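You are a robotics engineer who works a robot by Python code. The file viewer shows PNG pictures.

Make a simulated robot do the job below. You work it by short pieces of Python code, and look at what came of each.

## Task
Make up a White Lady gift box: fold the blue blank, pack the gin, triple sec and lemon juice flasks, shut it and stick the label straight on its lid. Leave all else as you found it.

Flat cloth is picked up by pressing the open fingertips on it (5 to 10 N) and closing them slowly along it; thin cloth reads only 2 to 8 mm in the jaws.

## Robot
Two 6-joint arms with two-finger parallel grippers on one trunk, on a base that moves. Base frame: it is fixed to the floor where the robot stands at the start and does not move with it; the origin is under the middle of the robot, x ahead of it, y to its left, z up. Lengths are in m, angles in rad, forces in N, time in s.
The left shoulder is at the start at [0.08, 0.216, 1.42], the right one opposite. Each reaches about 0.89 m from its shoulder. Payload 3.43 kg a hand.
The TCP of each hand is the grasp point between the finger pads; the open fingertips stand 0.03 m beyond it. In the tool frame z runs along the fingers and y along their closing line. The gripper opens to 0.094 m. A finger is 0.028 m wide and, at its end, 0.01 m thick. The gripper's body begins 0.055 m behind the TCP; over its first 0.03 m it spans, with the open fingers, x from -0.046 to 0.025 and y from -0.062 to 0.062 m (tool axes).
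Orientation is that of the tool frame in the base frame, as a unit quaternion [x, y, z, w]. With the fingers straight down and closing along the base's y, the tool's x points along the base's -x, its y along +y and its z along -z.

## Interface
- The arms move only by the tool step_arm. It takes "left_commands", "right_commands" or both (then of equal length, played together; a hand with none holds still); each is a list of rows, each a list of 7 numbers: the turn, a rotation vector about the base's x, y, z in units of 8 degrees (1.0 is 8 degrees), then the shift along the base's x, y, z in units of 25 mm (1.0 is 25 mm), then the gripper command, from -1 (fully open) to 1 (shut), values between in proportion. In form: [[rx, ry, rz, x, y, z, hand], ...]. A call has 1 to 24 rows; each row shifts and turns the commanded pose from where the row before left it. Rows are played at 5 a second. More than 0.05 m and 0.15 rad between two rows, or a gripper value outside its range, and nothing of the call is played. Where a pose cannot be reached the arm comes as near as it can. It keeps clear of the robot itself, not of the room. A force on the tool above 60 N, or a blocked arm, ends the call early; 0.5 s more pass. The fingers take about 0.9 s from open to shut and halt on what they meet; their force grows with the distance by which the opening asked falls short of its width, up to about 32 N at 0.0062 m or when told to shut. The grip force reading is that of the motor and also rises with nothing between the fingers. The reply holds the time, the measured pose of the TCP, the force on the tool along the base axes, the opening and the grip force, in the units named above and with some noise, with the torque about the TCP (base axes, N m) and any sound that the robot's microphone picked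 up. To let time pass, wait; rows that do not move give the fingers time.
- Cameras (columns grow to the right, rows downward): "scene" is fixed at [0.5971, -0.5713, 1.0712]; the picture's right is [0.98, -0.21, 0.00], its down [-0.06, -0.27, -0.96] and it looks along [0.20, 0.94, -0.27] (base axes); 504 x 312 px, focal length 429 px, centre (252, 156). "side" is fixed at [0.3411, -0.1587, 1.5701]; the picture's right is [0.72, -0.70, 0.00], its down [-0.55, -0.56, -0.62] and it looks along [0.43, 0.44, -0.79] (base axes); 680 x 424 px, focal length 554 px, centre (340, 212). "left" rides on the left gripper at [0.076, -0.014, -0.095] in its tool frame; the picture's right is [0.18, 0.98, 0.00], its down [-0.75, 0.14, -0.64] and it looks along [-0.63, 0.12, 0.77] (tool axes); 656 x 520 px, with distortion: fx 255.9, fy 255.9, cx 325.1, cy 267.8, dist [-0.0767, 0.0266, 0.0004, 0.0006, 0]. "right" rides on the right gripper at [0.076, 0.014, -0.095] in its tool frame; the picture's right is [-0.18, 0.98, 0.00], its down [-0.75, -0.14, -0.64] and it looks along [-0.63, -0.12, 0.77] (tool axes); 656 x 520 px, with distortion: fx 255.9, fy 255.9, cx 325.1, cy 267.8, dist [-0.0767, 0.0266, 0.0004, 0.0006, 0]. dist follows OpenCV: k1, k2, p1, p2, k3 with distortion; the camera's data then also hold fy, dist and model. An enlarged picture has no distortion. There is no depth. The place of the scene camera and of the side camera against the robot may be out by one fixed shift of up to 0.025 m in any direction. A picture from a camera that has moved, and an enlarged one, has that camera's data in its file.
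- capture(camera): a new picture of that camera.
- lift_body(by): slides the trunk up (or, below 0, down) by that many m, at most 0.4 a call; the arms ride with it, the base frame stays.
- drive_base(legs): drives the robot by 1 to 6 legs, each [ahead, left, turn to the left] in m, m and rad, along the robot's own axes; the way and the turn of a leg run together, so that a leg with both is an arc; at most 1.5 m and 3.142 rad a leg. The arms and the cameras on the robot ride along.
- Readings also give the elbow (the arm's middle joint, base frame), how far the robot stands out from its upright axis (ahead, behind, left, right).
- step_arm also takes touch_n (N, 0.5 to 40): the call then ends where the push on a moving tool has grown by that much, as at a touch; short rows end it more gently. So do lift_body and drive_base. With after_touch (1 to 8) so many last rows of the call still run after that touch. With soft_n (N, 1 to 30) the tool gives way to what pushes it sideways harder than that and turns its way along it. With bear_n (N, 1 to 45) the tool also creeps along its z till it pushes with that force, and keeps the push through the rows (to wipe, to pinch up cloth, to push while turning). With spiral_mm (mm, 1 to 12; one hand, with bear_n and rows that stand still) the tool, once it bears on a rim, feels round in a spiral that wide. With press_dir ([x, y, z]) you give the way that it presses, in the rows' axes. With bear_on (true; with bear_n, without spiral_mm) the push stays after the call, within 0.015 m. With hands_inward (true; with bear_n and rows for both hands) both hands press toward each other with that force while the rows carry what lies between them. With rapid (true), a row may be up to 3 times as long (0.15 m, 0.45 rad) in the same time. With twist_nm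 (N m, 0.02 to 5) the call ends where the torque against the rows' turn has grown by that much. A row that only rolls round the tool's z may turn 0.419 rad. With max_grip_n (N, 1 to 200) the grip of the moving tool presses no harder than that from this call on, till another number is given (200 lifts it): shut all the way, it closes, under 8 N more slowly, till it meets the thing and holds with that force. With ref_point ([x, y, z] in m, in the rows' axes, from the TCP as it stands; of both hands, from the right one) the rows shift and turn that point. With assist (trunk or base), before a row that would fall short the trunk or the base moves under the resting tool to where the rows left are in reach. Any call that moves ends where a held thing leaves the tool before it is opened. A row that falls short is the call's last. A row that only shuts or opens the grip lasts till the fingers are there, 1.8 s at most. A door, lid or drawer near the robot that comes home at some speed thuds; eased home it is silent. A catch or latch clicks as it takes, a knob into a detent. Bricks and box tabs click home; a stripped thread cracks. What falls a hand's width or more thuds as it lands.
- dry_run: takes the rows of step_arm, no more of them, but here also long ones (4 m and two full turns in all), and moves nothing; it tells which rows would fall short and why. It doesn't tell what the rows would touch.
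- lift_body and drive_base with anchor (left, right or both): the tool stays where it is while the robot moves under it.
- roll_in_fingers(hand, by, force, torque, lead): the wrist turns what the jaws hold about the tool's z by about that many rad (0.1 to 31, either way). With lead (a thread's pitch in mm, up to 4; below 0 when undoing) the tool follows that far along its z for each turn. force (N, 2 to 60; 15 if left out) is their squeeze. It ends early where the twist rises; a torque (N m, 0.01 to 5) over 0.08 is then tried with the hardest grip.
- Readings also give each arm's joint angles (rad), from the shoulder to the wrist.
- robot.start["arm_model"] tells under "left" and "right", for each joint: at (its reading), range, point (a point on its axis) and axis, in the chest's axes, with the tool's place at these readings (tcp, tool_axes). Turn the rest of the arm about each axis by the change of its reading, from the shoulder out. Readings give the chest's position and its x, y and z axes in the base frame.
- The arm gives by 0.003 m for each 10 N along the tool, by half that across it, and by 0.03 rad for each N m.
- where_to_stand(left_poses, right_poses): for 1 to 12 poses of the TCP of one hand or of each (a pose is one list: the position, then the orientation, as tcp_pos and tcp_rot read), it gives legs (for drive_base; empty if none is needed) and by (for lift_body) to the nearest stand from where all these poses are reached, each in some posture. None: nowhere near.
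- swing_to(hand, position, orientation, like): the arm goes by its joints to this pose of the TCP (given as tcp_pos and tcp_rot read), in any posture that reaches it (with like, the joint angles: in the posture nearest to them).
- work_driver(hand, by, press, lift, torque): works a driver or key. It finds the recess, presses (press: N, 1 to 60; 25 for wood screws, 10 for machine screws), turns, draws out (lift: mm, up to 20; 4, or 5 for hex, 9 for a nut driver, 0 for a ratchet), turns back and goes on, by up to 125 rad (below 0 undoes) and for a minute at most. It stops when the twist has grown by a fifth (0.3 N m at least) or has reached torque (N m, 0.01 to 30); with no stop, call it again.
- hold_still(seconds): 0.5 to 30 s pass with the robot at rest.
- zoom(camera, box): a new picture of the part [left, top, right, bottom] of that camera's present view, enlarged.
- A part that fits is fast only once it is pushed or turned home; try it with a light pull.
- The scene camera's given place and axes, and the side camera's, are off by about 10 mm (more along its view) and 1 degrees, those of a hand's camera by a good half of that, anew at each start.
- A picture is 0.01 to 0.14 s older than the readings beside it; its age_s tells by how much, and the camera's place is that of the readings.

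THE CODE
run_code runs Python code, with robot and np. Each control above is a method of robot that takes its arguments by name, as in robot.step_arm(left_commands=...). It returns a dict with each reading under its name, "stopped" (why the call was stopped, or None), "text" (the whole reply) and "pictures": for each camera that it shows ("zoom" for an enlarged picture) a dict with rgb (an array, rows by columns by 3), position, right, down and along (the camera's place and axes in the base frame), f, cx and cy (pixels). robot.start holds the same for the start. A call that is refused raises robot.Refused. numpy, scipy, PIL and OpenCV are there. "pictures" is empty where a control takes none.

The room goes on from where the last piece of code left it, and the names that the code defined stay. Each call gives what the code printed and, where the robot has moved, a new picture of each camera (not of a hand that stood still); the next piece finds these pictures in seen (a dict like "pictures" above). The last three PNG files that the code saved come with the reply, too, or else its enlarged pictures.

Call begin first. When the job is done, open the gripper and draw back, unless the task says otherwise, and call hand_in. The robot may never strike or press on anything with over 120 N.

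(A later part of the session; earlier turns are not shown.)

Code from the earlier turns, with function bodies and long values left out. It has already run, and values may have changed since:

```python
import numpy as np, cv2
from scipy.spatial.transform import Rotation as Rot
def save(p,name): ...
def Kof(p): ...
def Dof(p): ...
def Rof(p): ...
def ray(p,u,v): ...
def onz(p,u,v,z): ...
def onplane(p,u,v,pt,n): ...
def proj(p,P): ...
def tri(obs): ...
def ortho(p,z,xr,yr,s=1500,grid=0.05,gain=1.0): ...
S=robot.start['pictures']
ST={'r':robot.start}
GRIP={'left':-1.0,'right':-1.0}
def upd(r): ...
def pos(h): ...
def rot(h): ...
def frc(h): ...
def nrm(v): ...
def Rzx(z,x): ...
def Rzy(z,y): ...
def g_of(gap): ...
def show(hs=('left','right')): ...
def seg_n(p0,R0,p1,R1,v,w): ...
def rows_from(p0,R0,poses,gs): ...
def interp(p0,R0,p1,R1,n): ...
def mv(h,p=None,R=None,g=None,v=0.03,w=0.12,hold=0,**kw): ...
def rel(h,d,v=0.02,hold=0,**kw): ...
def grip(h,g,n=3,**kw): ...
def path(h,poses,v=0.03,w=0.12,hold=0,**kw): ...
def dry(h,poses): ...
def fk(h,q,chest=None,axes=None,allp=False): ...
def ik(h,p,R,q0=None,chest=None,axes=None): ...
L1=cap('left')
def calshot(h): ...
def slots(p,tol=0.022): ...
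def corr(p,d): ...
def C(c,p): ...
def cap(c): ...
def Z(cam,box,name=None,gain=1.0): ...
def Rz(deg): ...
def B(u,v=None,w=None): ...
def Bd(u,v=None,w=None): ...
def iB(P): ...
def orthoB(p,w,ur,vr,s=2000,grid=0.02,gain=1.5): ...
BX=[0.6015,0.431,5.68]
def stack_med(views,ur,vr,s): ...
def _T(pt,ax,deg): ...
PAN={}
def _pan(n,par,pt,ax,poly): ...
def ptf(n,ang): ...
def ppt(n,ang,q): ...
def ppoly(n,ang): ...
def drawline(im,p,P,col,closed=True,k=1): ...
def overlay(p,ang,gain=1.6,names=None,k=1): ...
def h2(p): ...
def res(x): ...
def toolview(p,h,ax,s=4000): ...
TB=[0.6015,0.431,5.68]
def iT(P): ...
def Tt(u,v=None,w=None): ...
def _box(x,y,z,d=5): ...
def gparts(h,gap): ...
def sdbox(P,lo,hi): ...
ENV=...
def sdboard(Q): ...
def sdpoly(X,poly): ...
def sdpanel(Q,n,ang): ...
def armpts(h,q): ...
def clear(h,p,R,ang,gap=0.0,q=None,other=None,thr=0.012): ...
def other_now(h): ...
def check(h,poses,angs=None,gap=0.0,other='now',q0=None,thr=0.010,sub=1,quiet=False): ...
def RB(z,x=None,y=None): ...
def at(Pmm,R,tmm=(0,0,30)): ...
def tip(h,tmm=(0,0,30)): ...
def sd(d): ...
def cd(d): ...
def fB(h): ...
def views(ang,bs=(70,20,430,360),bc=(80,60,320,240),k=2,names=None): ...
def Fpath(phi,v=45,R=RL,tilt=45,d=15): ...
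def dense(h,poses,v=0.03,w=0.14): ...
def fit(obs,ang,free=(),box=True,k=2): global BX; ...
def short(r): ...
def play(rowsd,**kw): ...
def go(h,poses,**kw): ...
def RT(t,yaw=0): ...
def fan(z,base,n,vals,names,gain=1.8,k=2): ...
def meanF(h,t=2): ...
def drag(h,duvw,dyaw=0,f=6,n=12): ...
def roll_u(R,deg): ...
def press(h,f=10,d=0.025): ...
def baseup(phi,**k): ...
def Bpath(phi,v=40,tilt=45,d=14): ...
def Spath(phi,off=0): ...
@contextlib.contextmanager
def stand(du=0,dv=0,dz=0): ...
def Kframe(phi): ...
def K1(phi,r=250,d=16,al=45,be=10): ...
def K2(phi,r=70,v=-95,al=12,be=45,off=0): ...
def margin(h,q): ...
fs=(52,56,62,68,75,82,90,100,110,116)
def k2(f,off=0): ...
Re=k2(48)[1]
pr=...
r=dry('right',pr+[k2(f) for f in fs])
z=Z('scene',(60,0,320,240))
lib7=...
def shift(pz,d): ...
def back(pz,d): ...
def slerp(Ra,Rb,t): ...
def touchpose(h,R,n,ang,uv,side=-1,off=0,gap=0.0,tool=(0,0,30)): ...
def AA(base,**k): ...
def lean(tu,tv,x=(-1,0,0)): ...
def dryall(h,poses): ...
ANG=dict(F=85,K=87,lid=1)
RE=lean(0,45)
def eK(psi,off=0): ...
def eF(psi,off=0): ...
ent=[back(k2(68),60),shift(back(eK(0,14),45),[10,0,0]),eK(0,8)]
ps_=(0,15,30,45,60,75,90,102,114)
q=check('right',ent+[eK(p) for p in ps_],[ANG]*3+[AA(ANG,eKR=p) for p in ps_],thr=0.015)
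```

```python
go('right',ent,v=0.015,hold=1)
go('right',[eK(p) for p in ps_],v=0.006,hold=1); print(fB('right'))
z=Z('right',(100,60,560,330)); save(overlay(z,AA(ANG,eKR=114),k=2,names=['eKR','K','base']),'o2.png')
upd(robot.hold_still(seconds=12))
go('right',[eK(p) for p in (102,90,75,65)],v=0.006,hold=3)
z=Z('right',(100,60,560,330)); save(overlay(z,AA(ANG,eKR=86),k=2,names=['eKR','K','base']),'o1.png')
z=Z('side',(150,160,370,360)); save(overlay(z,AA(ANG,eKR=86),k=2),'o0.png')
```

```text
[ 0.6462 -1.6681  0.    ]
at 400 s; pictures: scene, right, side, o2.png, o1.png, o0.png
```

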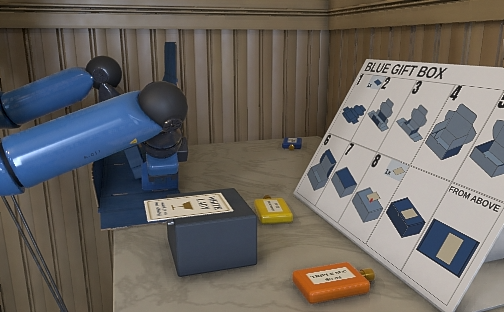

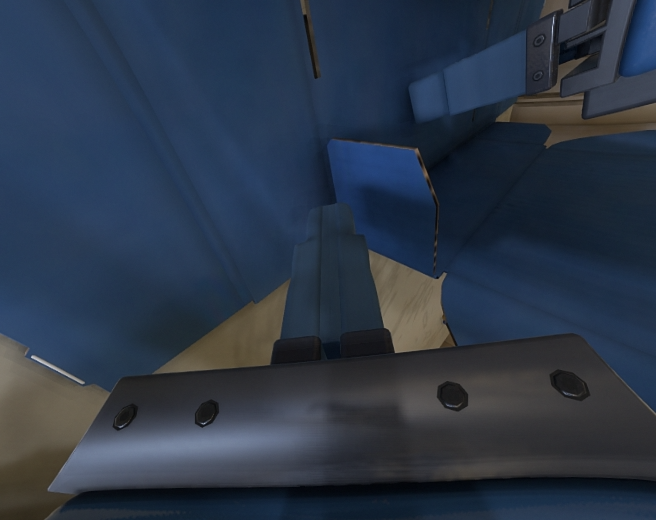

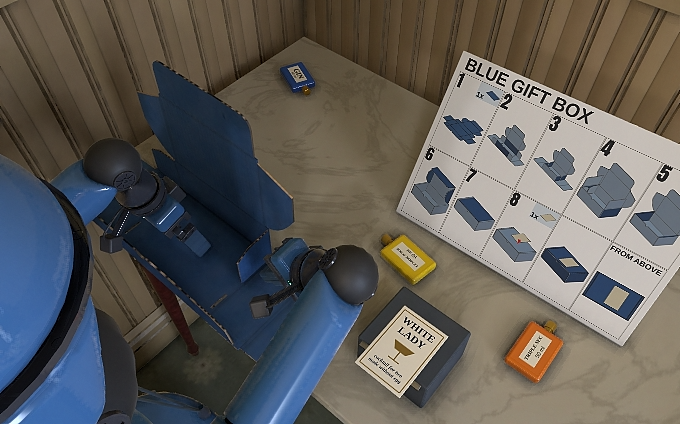

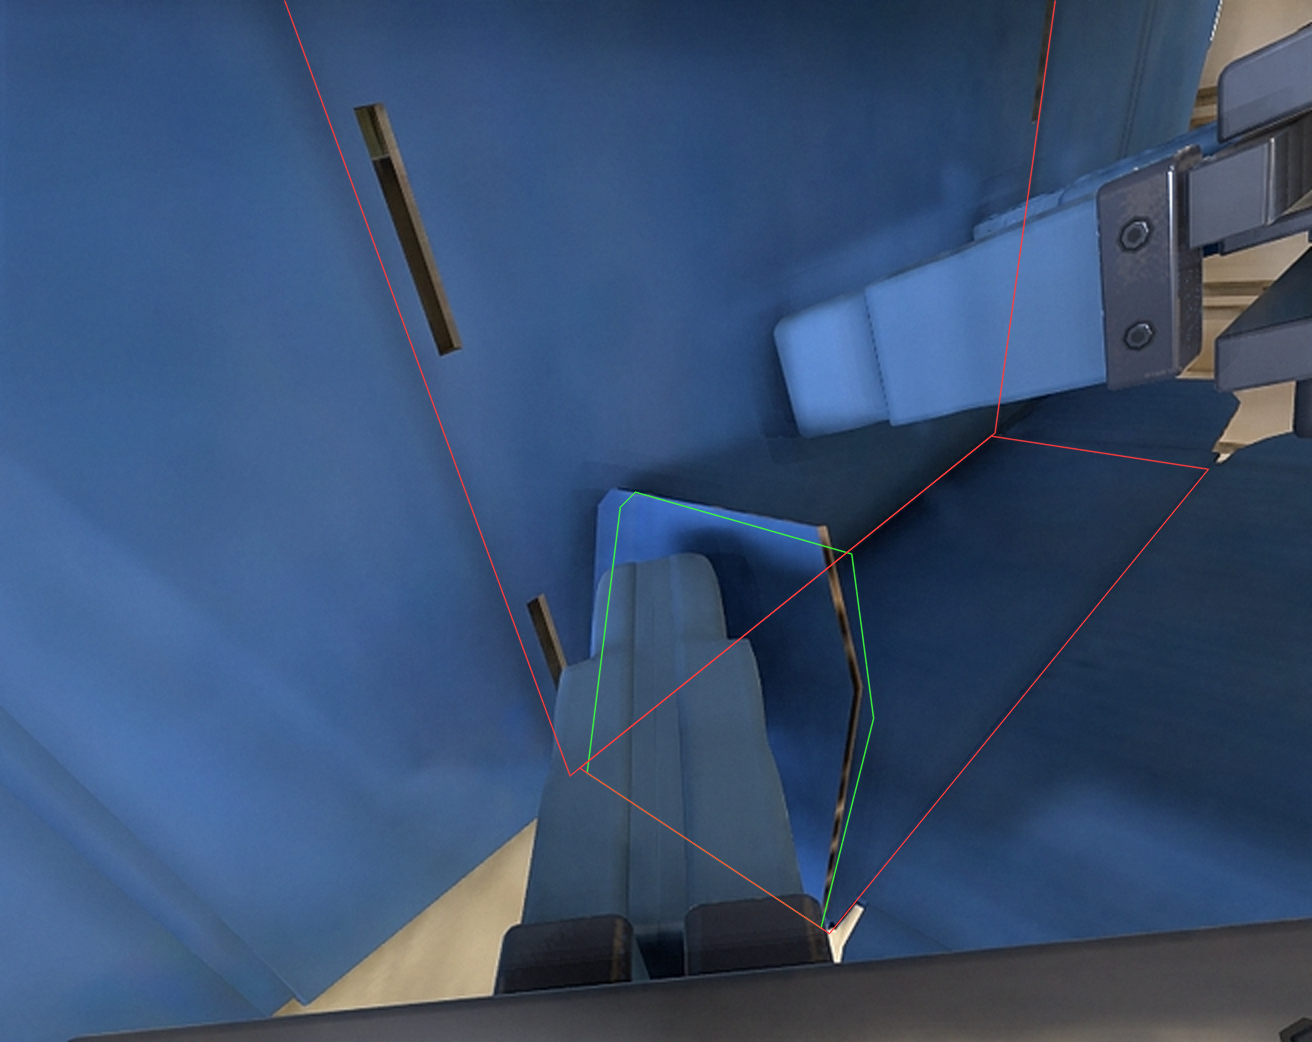

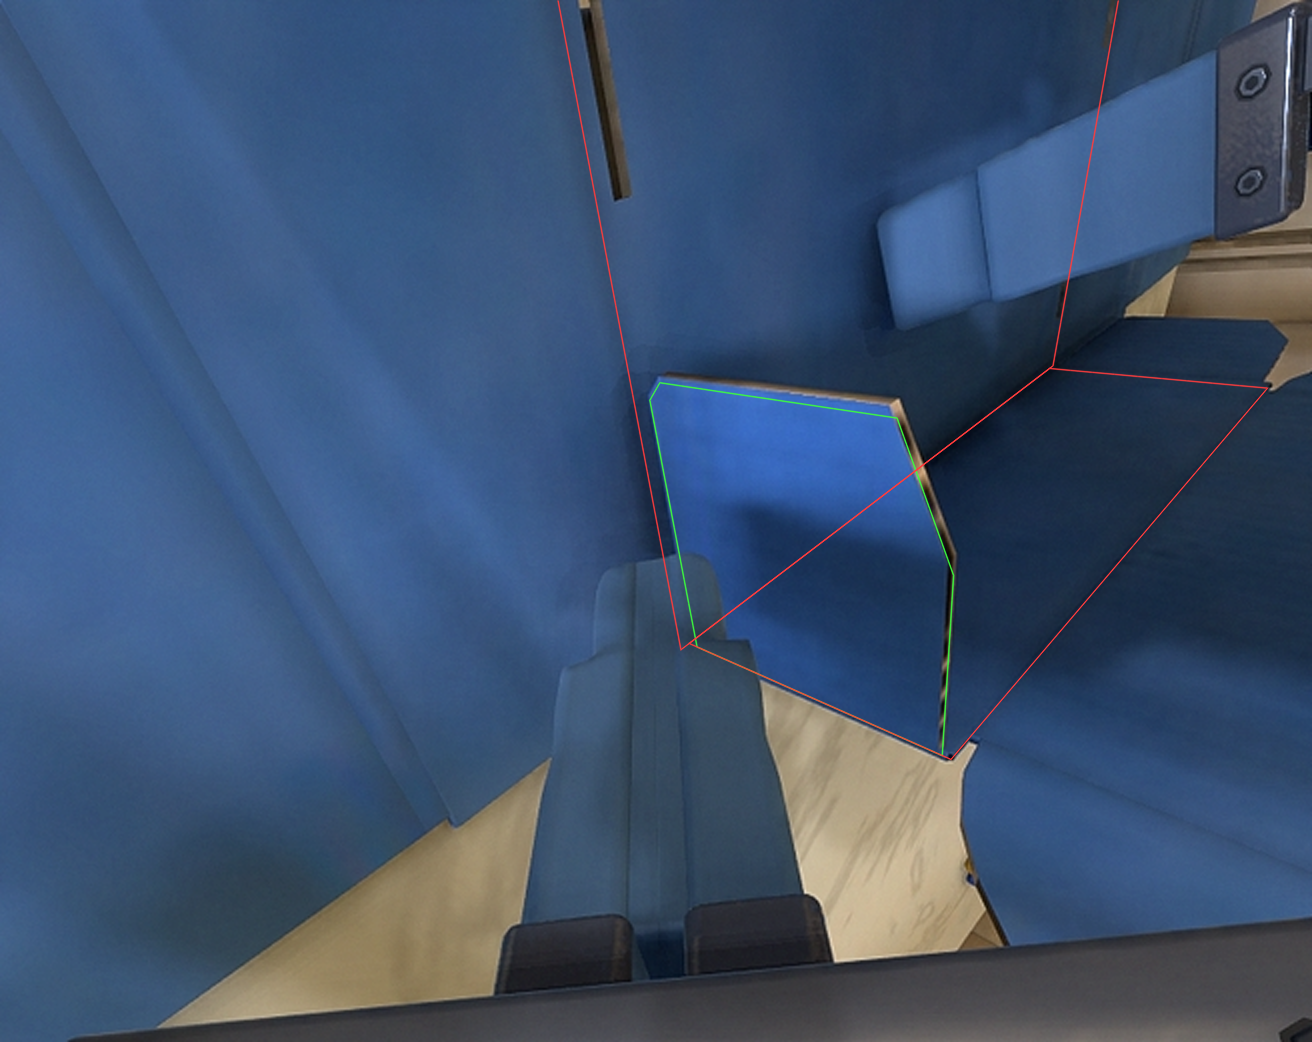

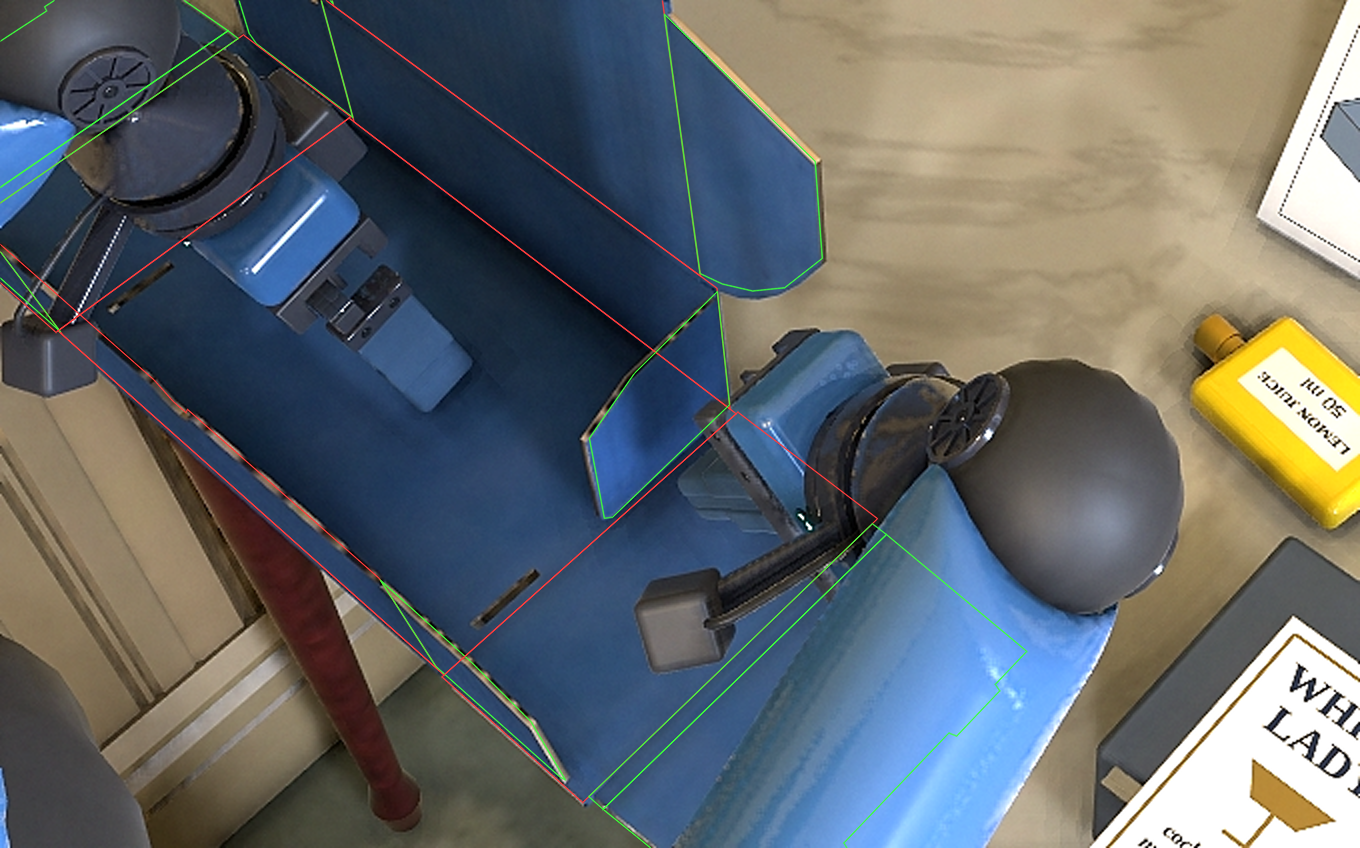

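```python
ANG=AA(ANG,eKR=86)
ent=[at([20,-215,60],RE),at([-60,-218,55],RE),at([-112,-215,50],RE),eF(0,10)]
check('right',ent,ANG,thr=0.02)
if dryall('right',ent+[eF(p) for p in ps_]):
    go('right',ent,v=0.02,hold=1)
    go('right',[eF(p) for p in ps_],v=0.006,hold=1); print(fB('right'))
    upd(robot.hold_still(seconds=12))
    go('right',[eF(p) for p in (102,90,75,65)]+[at([-20,-200,55],RE)],v=0.008,hold=3)
    z=Z('right',(100,0,560,330)); save(overlay(z,AA(ANG,eFR=86),k=2,names=['eKR','eFR','F','K','base']),'o1.png')
    z=Z('side',(150,160,370,360)); save(overlay(z,AA(ANG,eFR=86),k=2),'o0.png')
```

```text
0 B [  20. -236.   81.] err 0.000 [ 0.06 -0.13  2.09  0.84 -1.89  0.23] {}
1 B [ -60. -239.   76.] err 0.000 [ 0.09 -0.36  2.26  0.83 -1.88  0.17] {}
2 B [-112. -236.   71.] err 0.000 [ 0.11 -0.53  2.35  0.81 -1.84  0.09] {}
3 B [-110. -193.   51.] err 0.000 [-0.15 -0.53  2.29  0.78 -1.61  0.23] {'fing:eFR': 10}
every row is in reach
[ 0.1052 -1.0144  0.1   ]
at 425 s; pictures: scene, right, side, o1.png, o0.png
```

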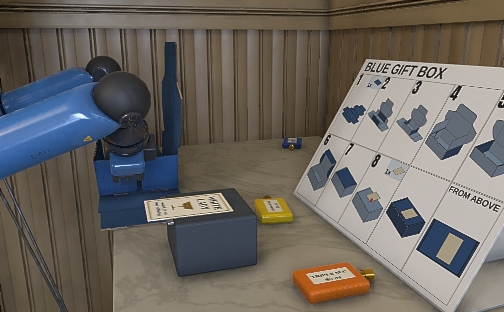

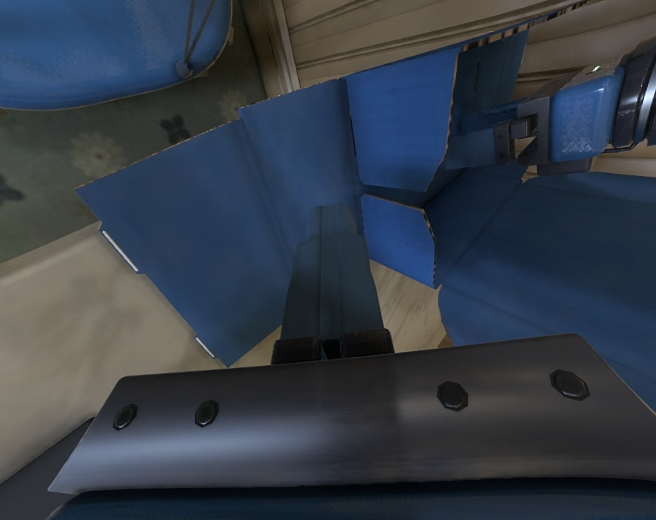

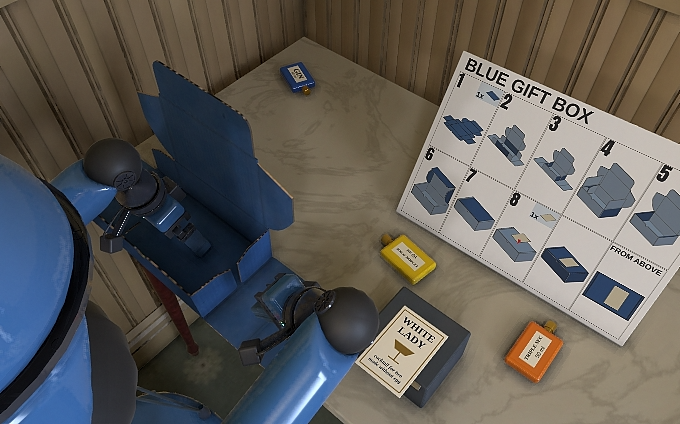

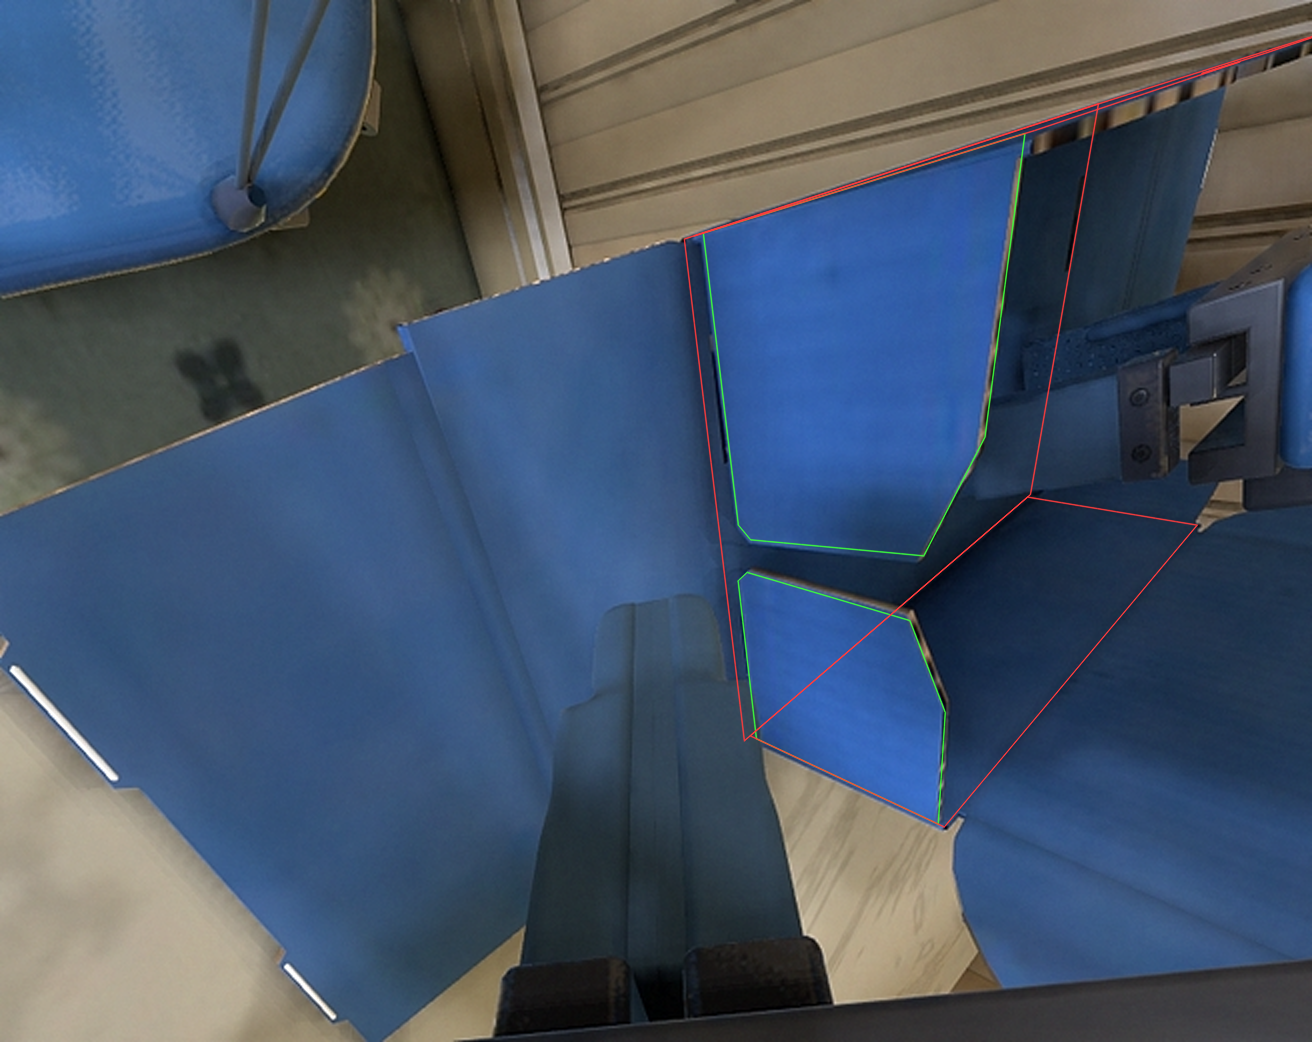

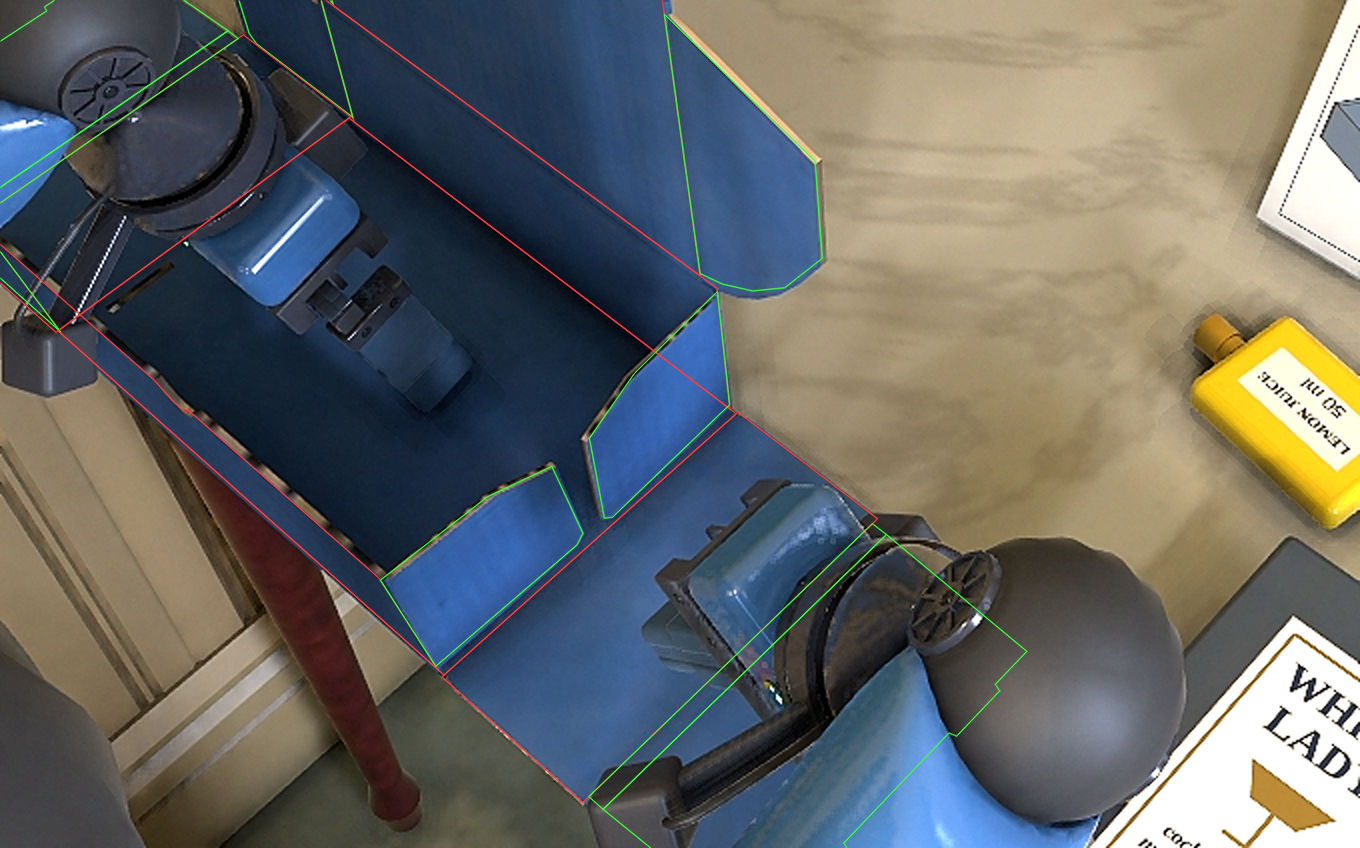

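```python
ANG=AA(ANG,eFR=86)
s0=C('side',S['side']); c0=C('scene',S['scene'])
o1,d1=ray(s0,303,10); o2,d2=ray(c0,330,90)
t=np.linalg.solve(np.array([d1[:2],-d2[:2]]).T,(o2-o1)[:2]); print('corner',iT(o1+d1*t[0]),iT(o2+d2*t[1]))
l0=C('left',L1)
print('skirting foot',[iT(onz(l0,u,v,0)).round(3) for u,v in ((300,165),(430,178),(550,190))])
l0=C('left',S['left'])
print('skirting foot',[iT(onz(l0,u,v,0)).round(3) for u,v in ((424,0),(402,80),(383,160))])
# rail height on the left wall
for px in ((200,24),(200,0),(300,28)):
    print(iT(onplane(c0,*px,Tt(0,0.33,0),Rz(TB[2]).apply([0,1,0]))).round(3))
Z('side',(250,0,370,80),'o0.png',1.6); Z('scene',(260,0,400,150),'o1.png',1.6);
```

```text
corner [0.6035 0.3549 0.0029] [0.6035 0.3549 0.1359]
skirting foot [array([-0.117,  0.315, -0.763]), array([-0.661,  0.313, -0.763]), array([-1.221,  0.302, -0.763])]
skirting foot [array([-0.448,  0.328, -0.763]), array([-0.25 ,  0.318, -0.763]), array([ 0.024,  0.315, -0.763])]
[0.156 0.33  0.348]
[0.158 0.33  0.414]
[0.475 0.33  0.338]
at 425 s; pictures: o0.png, o1.png
```

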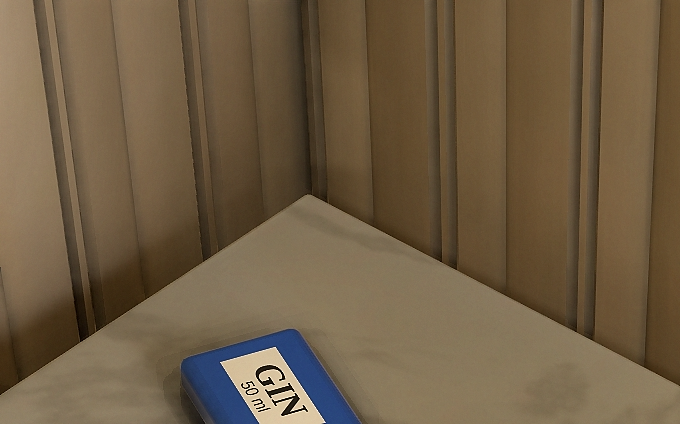

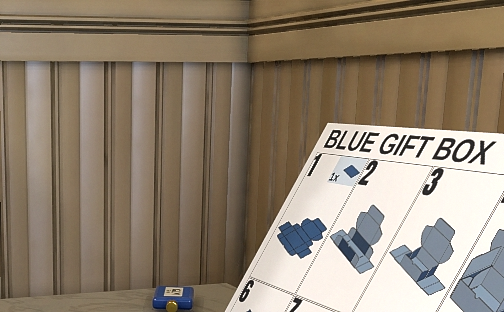

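```python
ENV['wall']=((-2,0.320,-1),(2,1,2))
HR=at([0,-35,0],RT(10),(14,0,30))
with stand(-0.12,0,0.04):
    qh=check('right',[HR],ANG,gap=0.094,q0=[-0.6,0.4,0,1.3,0,-1.6,0.6],other=None,thr=0.03)
    oth=('right',*HR,0.094,qh)
    for tu,tv in ((30,-10),(35,-15),(40,-18),(25,-18)):
        R_=lean(tu,tv); print('lean',tu,tv)
        def f(psi,off=0): return touchpose('left',R_,'eKL',AA(ANG,eKL=psi),(114,176),off=off)
        pp=(0,30,60,90,114)
        check('left',[f(0,8)]+[f(p) for p in pp],[ANG]+[AA(ANG,eKL=p) for p in pp],q0=[0.3,0,0,2,0,-1.5,-0.3],other=oth,thr=0.02)
```

```text
0 B [  9. -35.  32.] err 0.000 [-0.74  0.39  1.32 -0.11 -1.58  0.71] {'fing:table': 3, 'fing:apron': 28, 'fing:base': 0, 'fing:eFR': 27, 'fing:eKR': 26, 'cam:F': 28}
lean 30 -10
0 B [112. 181.  60.] err 0.000 [ 0.35  0.2   1.61  0.32 -1.37 -0.29] {'fing:eKL': 7, 'fing:wL': 15, 'body:wL': -1, 'wrist:wL': 6}
1 B [104. 181.  61.] err 0.000 [ 0.36  0.18  1.64  0.32 -1.37 -0.29] {'fing:eKL': 0, 'fing:wL': 13, 'body:wL': -1, 'wrist:wL': 12}
2 B [ 65. 190.  63.] err 0.000 [ 0.42  0.09  1.75  0.34 -1.42 -0.33] {'fing:eKL': 0, 'body:wL': 12}
3 B [ 26. 172.  65.] err 0.000 [ 0.41 -0.03  1.89  0.34 -1.44 -0.32] {'fing:eKL': 0}
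4 B [  7. 137.  66.] err 0.000 [ 0.33 -0.11  1.98  0.31 -1.43 -0.25] {'fing:eKL': 0}
5 B [  5. 114.  66.] err 0.000 [ 0.26 -0.13  2.01  0.28 -1.41 -0.18] {'fing:eKL': 0}
lean 35 -15
0 B [113. 182.  58.] err 0.000 [ 0.4   0.18  1.6   0.44 -1.3  -0.32] {'fing:eKL': 6, 'body:wL': -1, 'wrist:wL': 18}
1 B [105. 182.  59.] err 0.000 [ 0.4   0.16  1.62  0.44 -1.31 -0.32] {'fing:eKL': 0, 'fing:wL': 20, 'body:wL': -1}
2 B [ 65. 193.  61.] err 0.000 [ 0.47  0.07  1.74  0.47 -1.36 -0.37] {'fing:eKL': 1, 'cam:eFL': 19}
3 B [ 23. 172.  63.] err 0.000 [ 0.47 -0.06  1.89  0.46 -1.38 -0.36] {'fing:eKL': 0}
4 B [  5. 140.  64.] err 0.000 [ 0.4  -0.14  1.97  0.43 -1.35 -0.29] {'fing:eKL': 0}
5 B [  4. 115.  64.] err 0.000 [ 0.32 -0.17  2.    0.4  -1.32 -0.22] {'fing:eKL': 0}
lean 40 -18
0 B [115. 183.  56.] err 0.000 [ 0.42  0.15  1.58  0.52 -1.22 -0.35] {'fing:eKL': 6, 'body:wL': -1}
1 B [107. 183.  57.] err 0.000 [ 0.43  0.13  1.61  0.53 -1.23 -0.35] {'fing:eKL': 0, 'body:wL': -1}
2 B [ 64. 195.  59.] err 0.000 [ 0.5   0.04  1.73  0.56 -1.29 -0.4 ] {'fing:eKL': 0, 'cam:eFL': 11, 'arm:wall': 20}
3 B [ 21. 173.  61.] err 0.000 [ 0.51 -0.09  1.88  0.55 -1.3  -0.4 ] {'fing:eKL': 0, 'cam:eFL': 15}
4 B [  3. 141.  62.] err 0.000 [ 0.44 -0.18  1.96  0.52 -1.27 -0.34] {'fing:eKL': 0}
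5 B [  2. 115.  62.] err 0.000 [ 0.36 -0.2   1.99  0.48 -1.23 -0.26] {'fing:eKL': 0}
lean 25 -18
0 B [108. 184.  61.] err 0.000 [ 0.41  0.27  1.52  0.43 -1.5  -0.29] {'fing:eKL': 7, 'body:wL': -1, 'wrist:wL': 15}
1 B [100. 184.  61.] err 0.000 [ 0.41  0.25  1.55  0.43 -1.51 -0.29] {'fing:eKL': 0, 'body:wL': -1, 'wrist:wL': 20}
2 B [ 64. 192.  63.] err 0.000 [ 0.47  0.16  1.67  0.45 -1.57 -0.32] {'fing:eKL': 0, 'body:wL': 19, 'arm:wall': 15}
3 B [ 27. 173.  65.] err 0.000 [ 0.46  0.05  1.82  0.44 -1.59 -0.31] {'fing:eKL': 1}
4 B [  9. 141.  66.] err 0.000 [ 0.4  -0.02  1.91  0.43 -1.58 -0.25] {'fing:eKL': 0}
5 B [  8. 117.  66.] err 0.000 [ 0.34 -0.05  1.93  0.41 -1.56 -0.19] {'fing:eKL': 0}
at 425 s; pictures: none, as the robot has not moved
```

```python
with stand(-0.12,0,0.04):
    for tu,tv,x in ((30,-18,(0,-1,0)),(35,-18,(-0.5,-1,0)),(30,-18,(-1,-1,0)),(20,-18,(-0.4,-1,0))):
        R_=lean(tu,tv,x); print('lean',tu,tv,x)
        def f(psi,off=0): return touchpose('left',R_,'eKL',AA(ANG,eKL=psi),(112,181 if psi<40 else 174),off=off)
        pp=(0,30,60,90,114)
        check('left',[f(0,8)]+[f(p) for p in pp],[ANG]+[AA(ANG,eKL=p) for p in pp],q0=[0.3,0,0,2,0,-1.5,1.0],other=oth,thr=0.02)
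```

```text
lean 30 -18 (0, -1, 0)
0 B [112. 189.  57.] err 0.000 [ 0.42  0.24  1.53  0.46 -1.41  1.1 ] {'fing:eKL': 7, 'body:wL': 10, 'cam:lid': 5, 'cam:wL': -1, 'arm:wall': 20}
1 B [104. 189.  58.] err 0.000 [ 0.43  0.22  1.56  0.46 -1.42  1.1 ] {'fing:eKL': 0, 'body:wL': 8, 'cam:lid': 10, 'cam:wL': 4, 'arm:wall': 20}
2 B [ 60. 196.  60.] err 0.000 [ 0.49  0.12  1.7   0.48 -1.48  1.06] {'fing:eKL': 0, 'body:wL': 16, 'wrist:wall': 19, 'arm:wall': 12}
3 B [ 27. 172.  62.] err 0.000 [ 0.47  0.01  1.84  0.48 -1.5   1.09] {'fing:eKL': 0}
4 B [  9. 143.  63.] err 0.000 [ 0.42 -0.07  1.92  0.46 -1.48  1.14] {'fing:eKL': 0}
5 B [  6. 120.  63.] err 0.000 [ 0.36 -0.1   1.95  0.43 -1.45  1.19] {'fing:eKL': 0}
lean 35 -18 (-0.5, -1, 0)
0 B [117. 189.  56.] err 0.000 [ 0.43  0.2   1.54  0.49 -1.31  0.68] {'fing:eKL': 6, 'body:wL': -1}
1 B [109. 189.  56.] err 0.000 [ 0.43  0.18  1.57  0.49 -1.32  0.68] {'fing:eKL': 0, 'body:wL': -1}
2 B [ 55. 194.  59.] err 0.000 [ 0.5   0.06  1.74  0.52 -1.39  0.64] {'fing:eKL': 1, 'arm:wall': 17}
3 B [ 24. 171.  61.] err 0.000 [ 0.49 -0.05  1.86  0.51 -1.4   0.66] {'fing:eKL': 0}
4 B [  7. 145.  62.] err 0.000 [ 0.44 -0.12  1.94  0.49 -1.38  0.7 ] {'fing:eKL': 0, 'body:eFL': 13}
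5 B [  4. 120.  62.] err 0.000 [ 0.36 -0.15  1.97  0.46 -1.35  0.77] {'fing:eKL': 0, 'body:F': 15, 'body:eFL': 10}
lean 30 -18 (-1, -1, 0)
0 B [115. 189.  57.] err 0.000 [ 0.42  0.24  1.52  0.46 -1.4   0.43] {'fing:eKL': 7, 'body:wL': -1, 'wrist:wL': 19, 'arm:wall': 20}
1 B [107. 189.  58.] err 0.000 [ 0.43  0.22  1.55  0.46 -1.42  0.43] {'fing:eKL': 0, 'body:wL': -1, 'arm:wall': 20}
2 B [ 55. 193.  60.] err 0.000 [ 0.49  0.1   1.72  0.48 -1.48  0.39] {'fing:eKL': 0, 'arm:wall': 15}
3 B [ 27. 172.  62.] err 0.000 [ 0.47  0.01  1.84  0.48 -1.5   0.42] {'fing:eKL': 0}
4 B [  9. 146.  63.] err 0.000 [ 0.43 -0.07  1.92  0.46 -1.48  0.46] {'fing:eKL': 0}
5 B [  7. 119.  63.] err 0.000 [ 0.35 -0.1   1.95  0.43 -1.45  0.53] {'fing:eKL': 0, 'body:eFL': 19}
lean 20 -18 (-0.4, -1, 0)
0 B [111. 190.  60.] err 0.000 [ 0.41  0.33  1.45  0.41 -1.57  0.81] {'fing:eKL': 7, 'body:wL': 8, 'wrist:wL': 16, 'cam:lid': 18, 'cam:wL': 2, 'arm:wall': 15}
1 B [103. 190.  60.] err 0.000 [ 0.41  0.31  1.48  0.41 -1.58  0.81] {'fing:eKL': 0, 'body:wL': 4, 'wrist:wL': 18, 'cam:wL': 10, 'arm:wall': 15}
2 B [ 59. 194.  62.] err 0.000 [ 0.46  0.2   1.64  0.42 -1.65  0.78] {'fing:eKL': 0, 'body:wL': 10, 'wrist:wall': 18, 'arm:wall': 11}
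3 B [ 30. 171.  64.] err 0.000 [ 0.44  0.1   1.77  0.41 -1.67  0.82] {'fing:eKL': 0}
4 B [ 14. 146.  65.] err 0.000 [ 0.4   0.04  1.85  0.41 -1.67  0.86] {'fing:eKL': 0}
5 B [ 11. 122.  65.] err 0.000 [ 0.34  0.01  1.89  0.39 -1.65  0.92] {'fing:eKL': 0}
at 425 s; pictures: none, as the robot has not moved
```

```python
rel('left',[0,0,0.012],hold=1)
upd(robot.lift_body(by=0.09)); print(tip('left'),tip('right'))
r=upd(robot.drive_base(legs=[[-0.12,0,0]])); print(r['robot x, y, heading'],r['chest position']); print(tip('left'),tip('right'))
GRIP['left']=1
pl=[at([-110,170,150],RT(35))]
check('left',pl,ANG); go('left',pl,hold=1)
upd(robot.lift_body(by=-0.035)); print(ST['r']['chest position'],tip('left'),tip('right'))
RG=RB([0,0,-1],[0,-1,0])
pr=[at([-100,-150,125],slerp(RE,RG,0.6)),at([-83,-40,105],RG),at([-83,-40,45],RG)]
check('right',pr,ANG,gap=0.03,thr=0.02); dryall('right',pr+[at([-83,-92,45],RG)])
a,b=views(ANG,bs=(30,0,410,380),bc=(60,0,320,240))
```

```text
[ 9.9586 29.3662 95.9164] [ -19.0723 -199.814   143.8367]
[0.0852, 0.2395, 0.077] [0.082, 0.2404, 1.3563]
[-110.6823   30.8156   97.2317] [-138.3539 -197.1975  143.7367]
0 B [-127.  170.  175.] err 0.000 [ 0.61 -0.48  2.44  0.33 -1.45 -0.55] {}
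STOP: left hand out of reach, approached as far as the arm can: row 4 (row 4: the arm would meet the robot's body; short by 0.016 m and 0.035 rad)
left p [0.4021 0.5396 0.9207] z [ 0.484  0.046 -0.874] x [-0.87 -0.08 -0.49] F [0.3 0.1 0.4] gap 0.0002 gf 24.5 q [ 0.33 -0.48  0.    2.44  0.16 -1.46 -0.3 ]
t 430.0 stopped None ["left hand out of reach, approached as far as the arm can: row 4 (row 4: the arm would meet the robot's body; short by 0.016 m and 0.035 rad)", "left joints allow a turn about the tool's z of: [2.618, -3.142]"]
Traceback (most recent call last):
  File "code62", line 7, in <module>
    check('left',pl,ANG); go('left',pl,hold=1)
                          ~~^^^^^^^^^^^^^^^^^^
RuntimeError: short
at 430 s; pictures: scene, right, left, side
```

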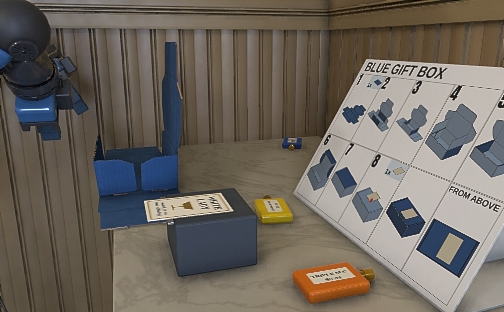

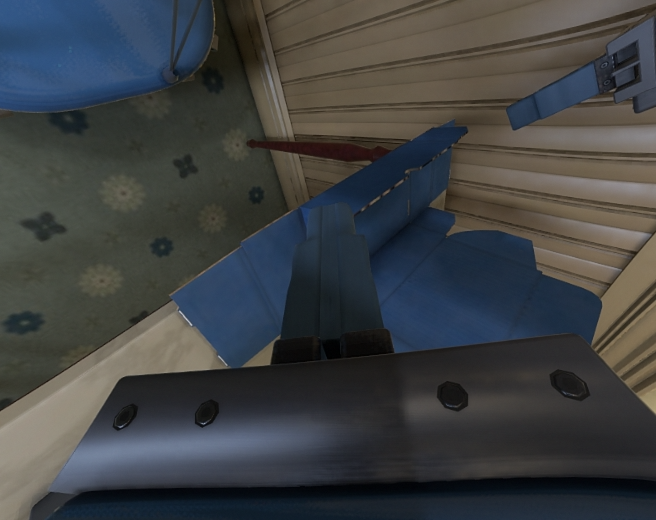

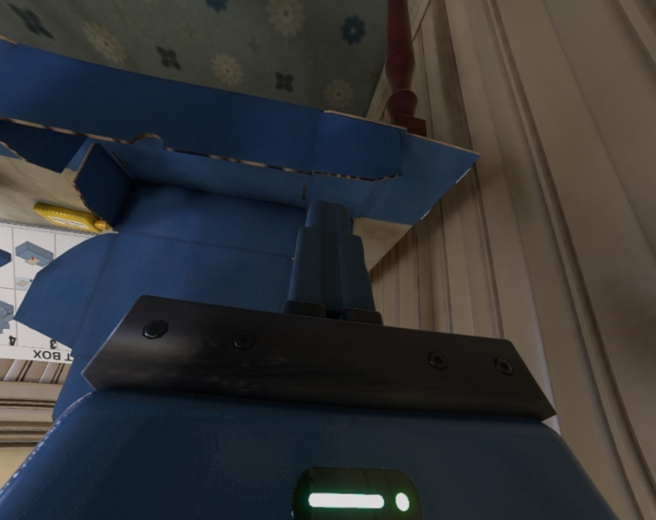

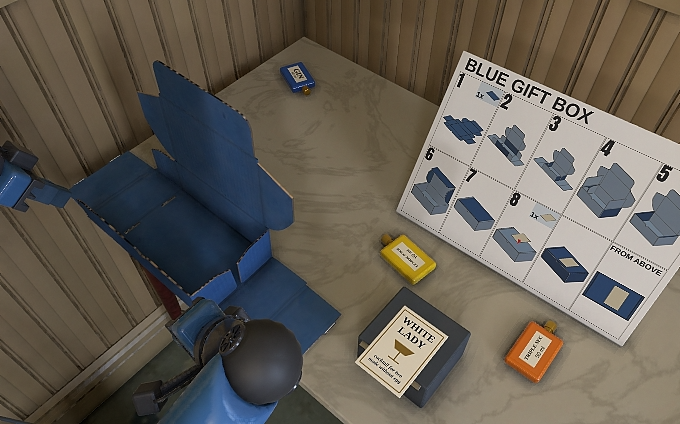

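```python
pl=[at([-60,150,150],RT(25)),at([-55,185,150],RT(25))]
check('left',pl,ANG); 
if dryall('left',pl): go('left',pl,hold=1)
RG=RB([0,0,-1],[0,-1,0])
GRIP['right']=g_of(0.035)
pr=[at([-100,-150,125],slerp(RE,RG,0.6)),at([-82,-40,100],RG),at([-82,-40,45],RG)]
check('right',pr,ANG,gap=0.035,thr=0.02)
if dryall('right',pr+[at([-82,-92,45],RG)]):
    go('right',pr[:2],hold=1); go('right',pr[2:],v=0.01,hold=1)
    z=Z('right',(100,60,560,330)); save(overlay(z,ANG,k=2,names=['eKR','eFR','F','K','base']),'o1.png')
```

```text
0 B [-73. 150. 177.] err 0.000 [ 0.34 -0.24  2.35  0.14 -1.69 -0.28] {}
1 B [-68. 185. 177.] err 0.000 [ 0.46 -0.19  2.31  0.19 -1.72 -0.38] {}
every row is in reach
   way 0 err 0.008 [-0.41  0.04  0.    1.99  0.38 -2.01 -0.4 ]
0 B [ -95. -159.  153.] err 0.008 [-0.41  0.04  1.99  0.38 -2.01 -0.4 ] {}
   way 1 err 0.003 [-0.56  0.12  0.    1.9   0.26 -2.01 -0.52]
1 B [-82. -40. 130.] err 0.000 [-0.81  0.28  1.66 -0.   -1.94 -0.78] {}
2 B [-82. -40.  75.] err 0.000 [-0.81  0.25  1.52 -0.   -1.78 -0.78] {'fing:F': 13}
right hand would fall short: row 1, 2 (row 1: joint 5 at its end (1 is at the shoulder); short by 0.013 m and 0.192 rad; another posture of the arm reaches the last pose; with assist the robot looks for a place from which the rows are in reach)
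at 432 s; pictures: scene, left, side
```

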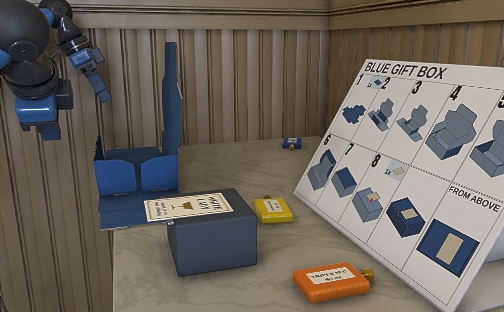

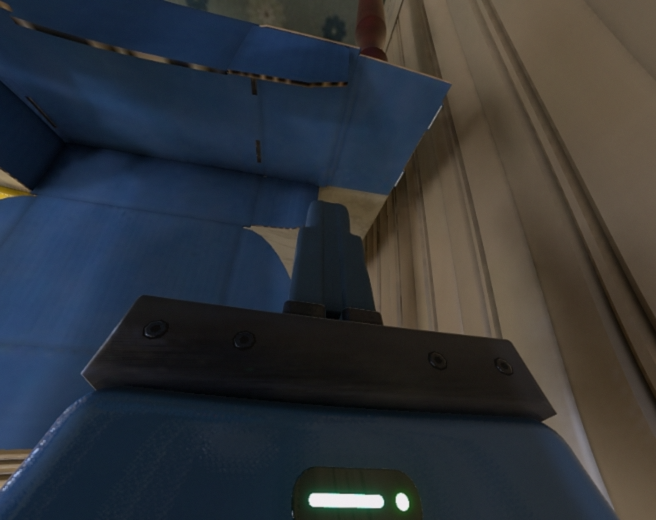

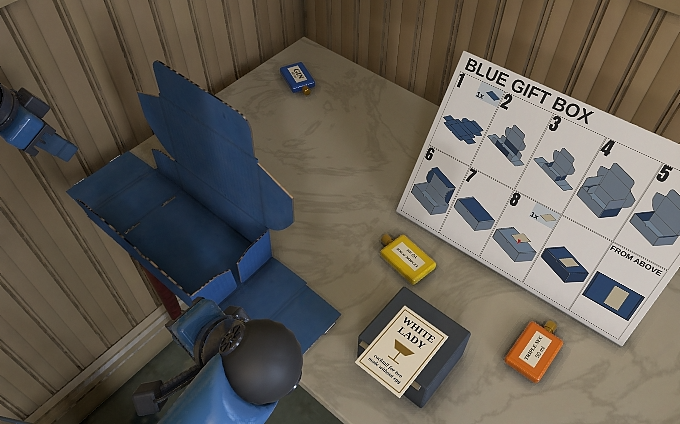

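```python
RG=lean(0,22,(0,-1,0))
pr=[at([-100,-120,118],lean(12,35,(-1,-1,0))),at([-82,-35,102],RG),at([-82,-35,48],RG)]
check('right',pr,ANG,gap=0.035,thr=0.02)
if dryall('right',pr+[at([-82,-87,48],RG)]):
    go('right',pr[:2],hold=1); go('right',pr[2:],v=0.01,hold=1)
    grip('right',1.0,n=2,max_grip_n=15); show(['right'])
    rel('right',Rz(TB[2]).apply([0,-0.052,0]),v=0.005,hold=2); show(['right'])
    grip('right',g_of(0.035),n=3,max_grip_n=200)
    rel('right',[0,0,0.056],hold=1)
    BX[0],BX[1]=(np.array([BX[0],BX[1],0])+Rz(TB[2]).apply([0,-0.052,0]))[:2]
    RG0=RG
    a,b=views(ANG,bs=(30,0,410,380),bc=(60,0,320,240))
```

```text
0 B [-105. -137.  142.] err 0.000 [-0.41 -0.2   2.13  0.47 -1.5  -0.23] {}
1 B [-82. -46. 130.] err 0.000 [-0.66  0.12  1.82  0.31 -1.7  -0.85] {}
2 B [-82. -46.  76.] err 0.000 [-0.66  0.1   1.68  0.3  -1.54 -0.9 ] {'fing:F': 13}
every row is in reach
right p [0.4614 0.372  0.838 ] z [-0.034  0.374 -0.927] x [ 0.09 -0.92 -0.38] F [-0.1 -0.6  0.7] gap 0.0065 gf 23.2 q [-0.66  0.1   0.    1.68  0.3  -1.54 -0.9 ]
t 439.8 stopped None ["right joints allow a turn about the tool's z of: [3.84, -2.094]"]
right p [0.4671 0.3219 0.8379] z [-0.036  0.375 -0.926] x [ 0.09 -0.92 -0.38] F [-0.2  1.1  0.9] gap 0.0065 gf 23.0 q [-0.55  0.02  0.    1.77  0.33 -1.59 -1.  ]
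t 442.5 stopped None ["right joints allow a turn about the tool's z of: [4.014, -1.92]"]
at 445 s; pictures: scene, right, side, o0.png, o1.png
```

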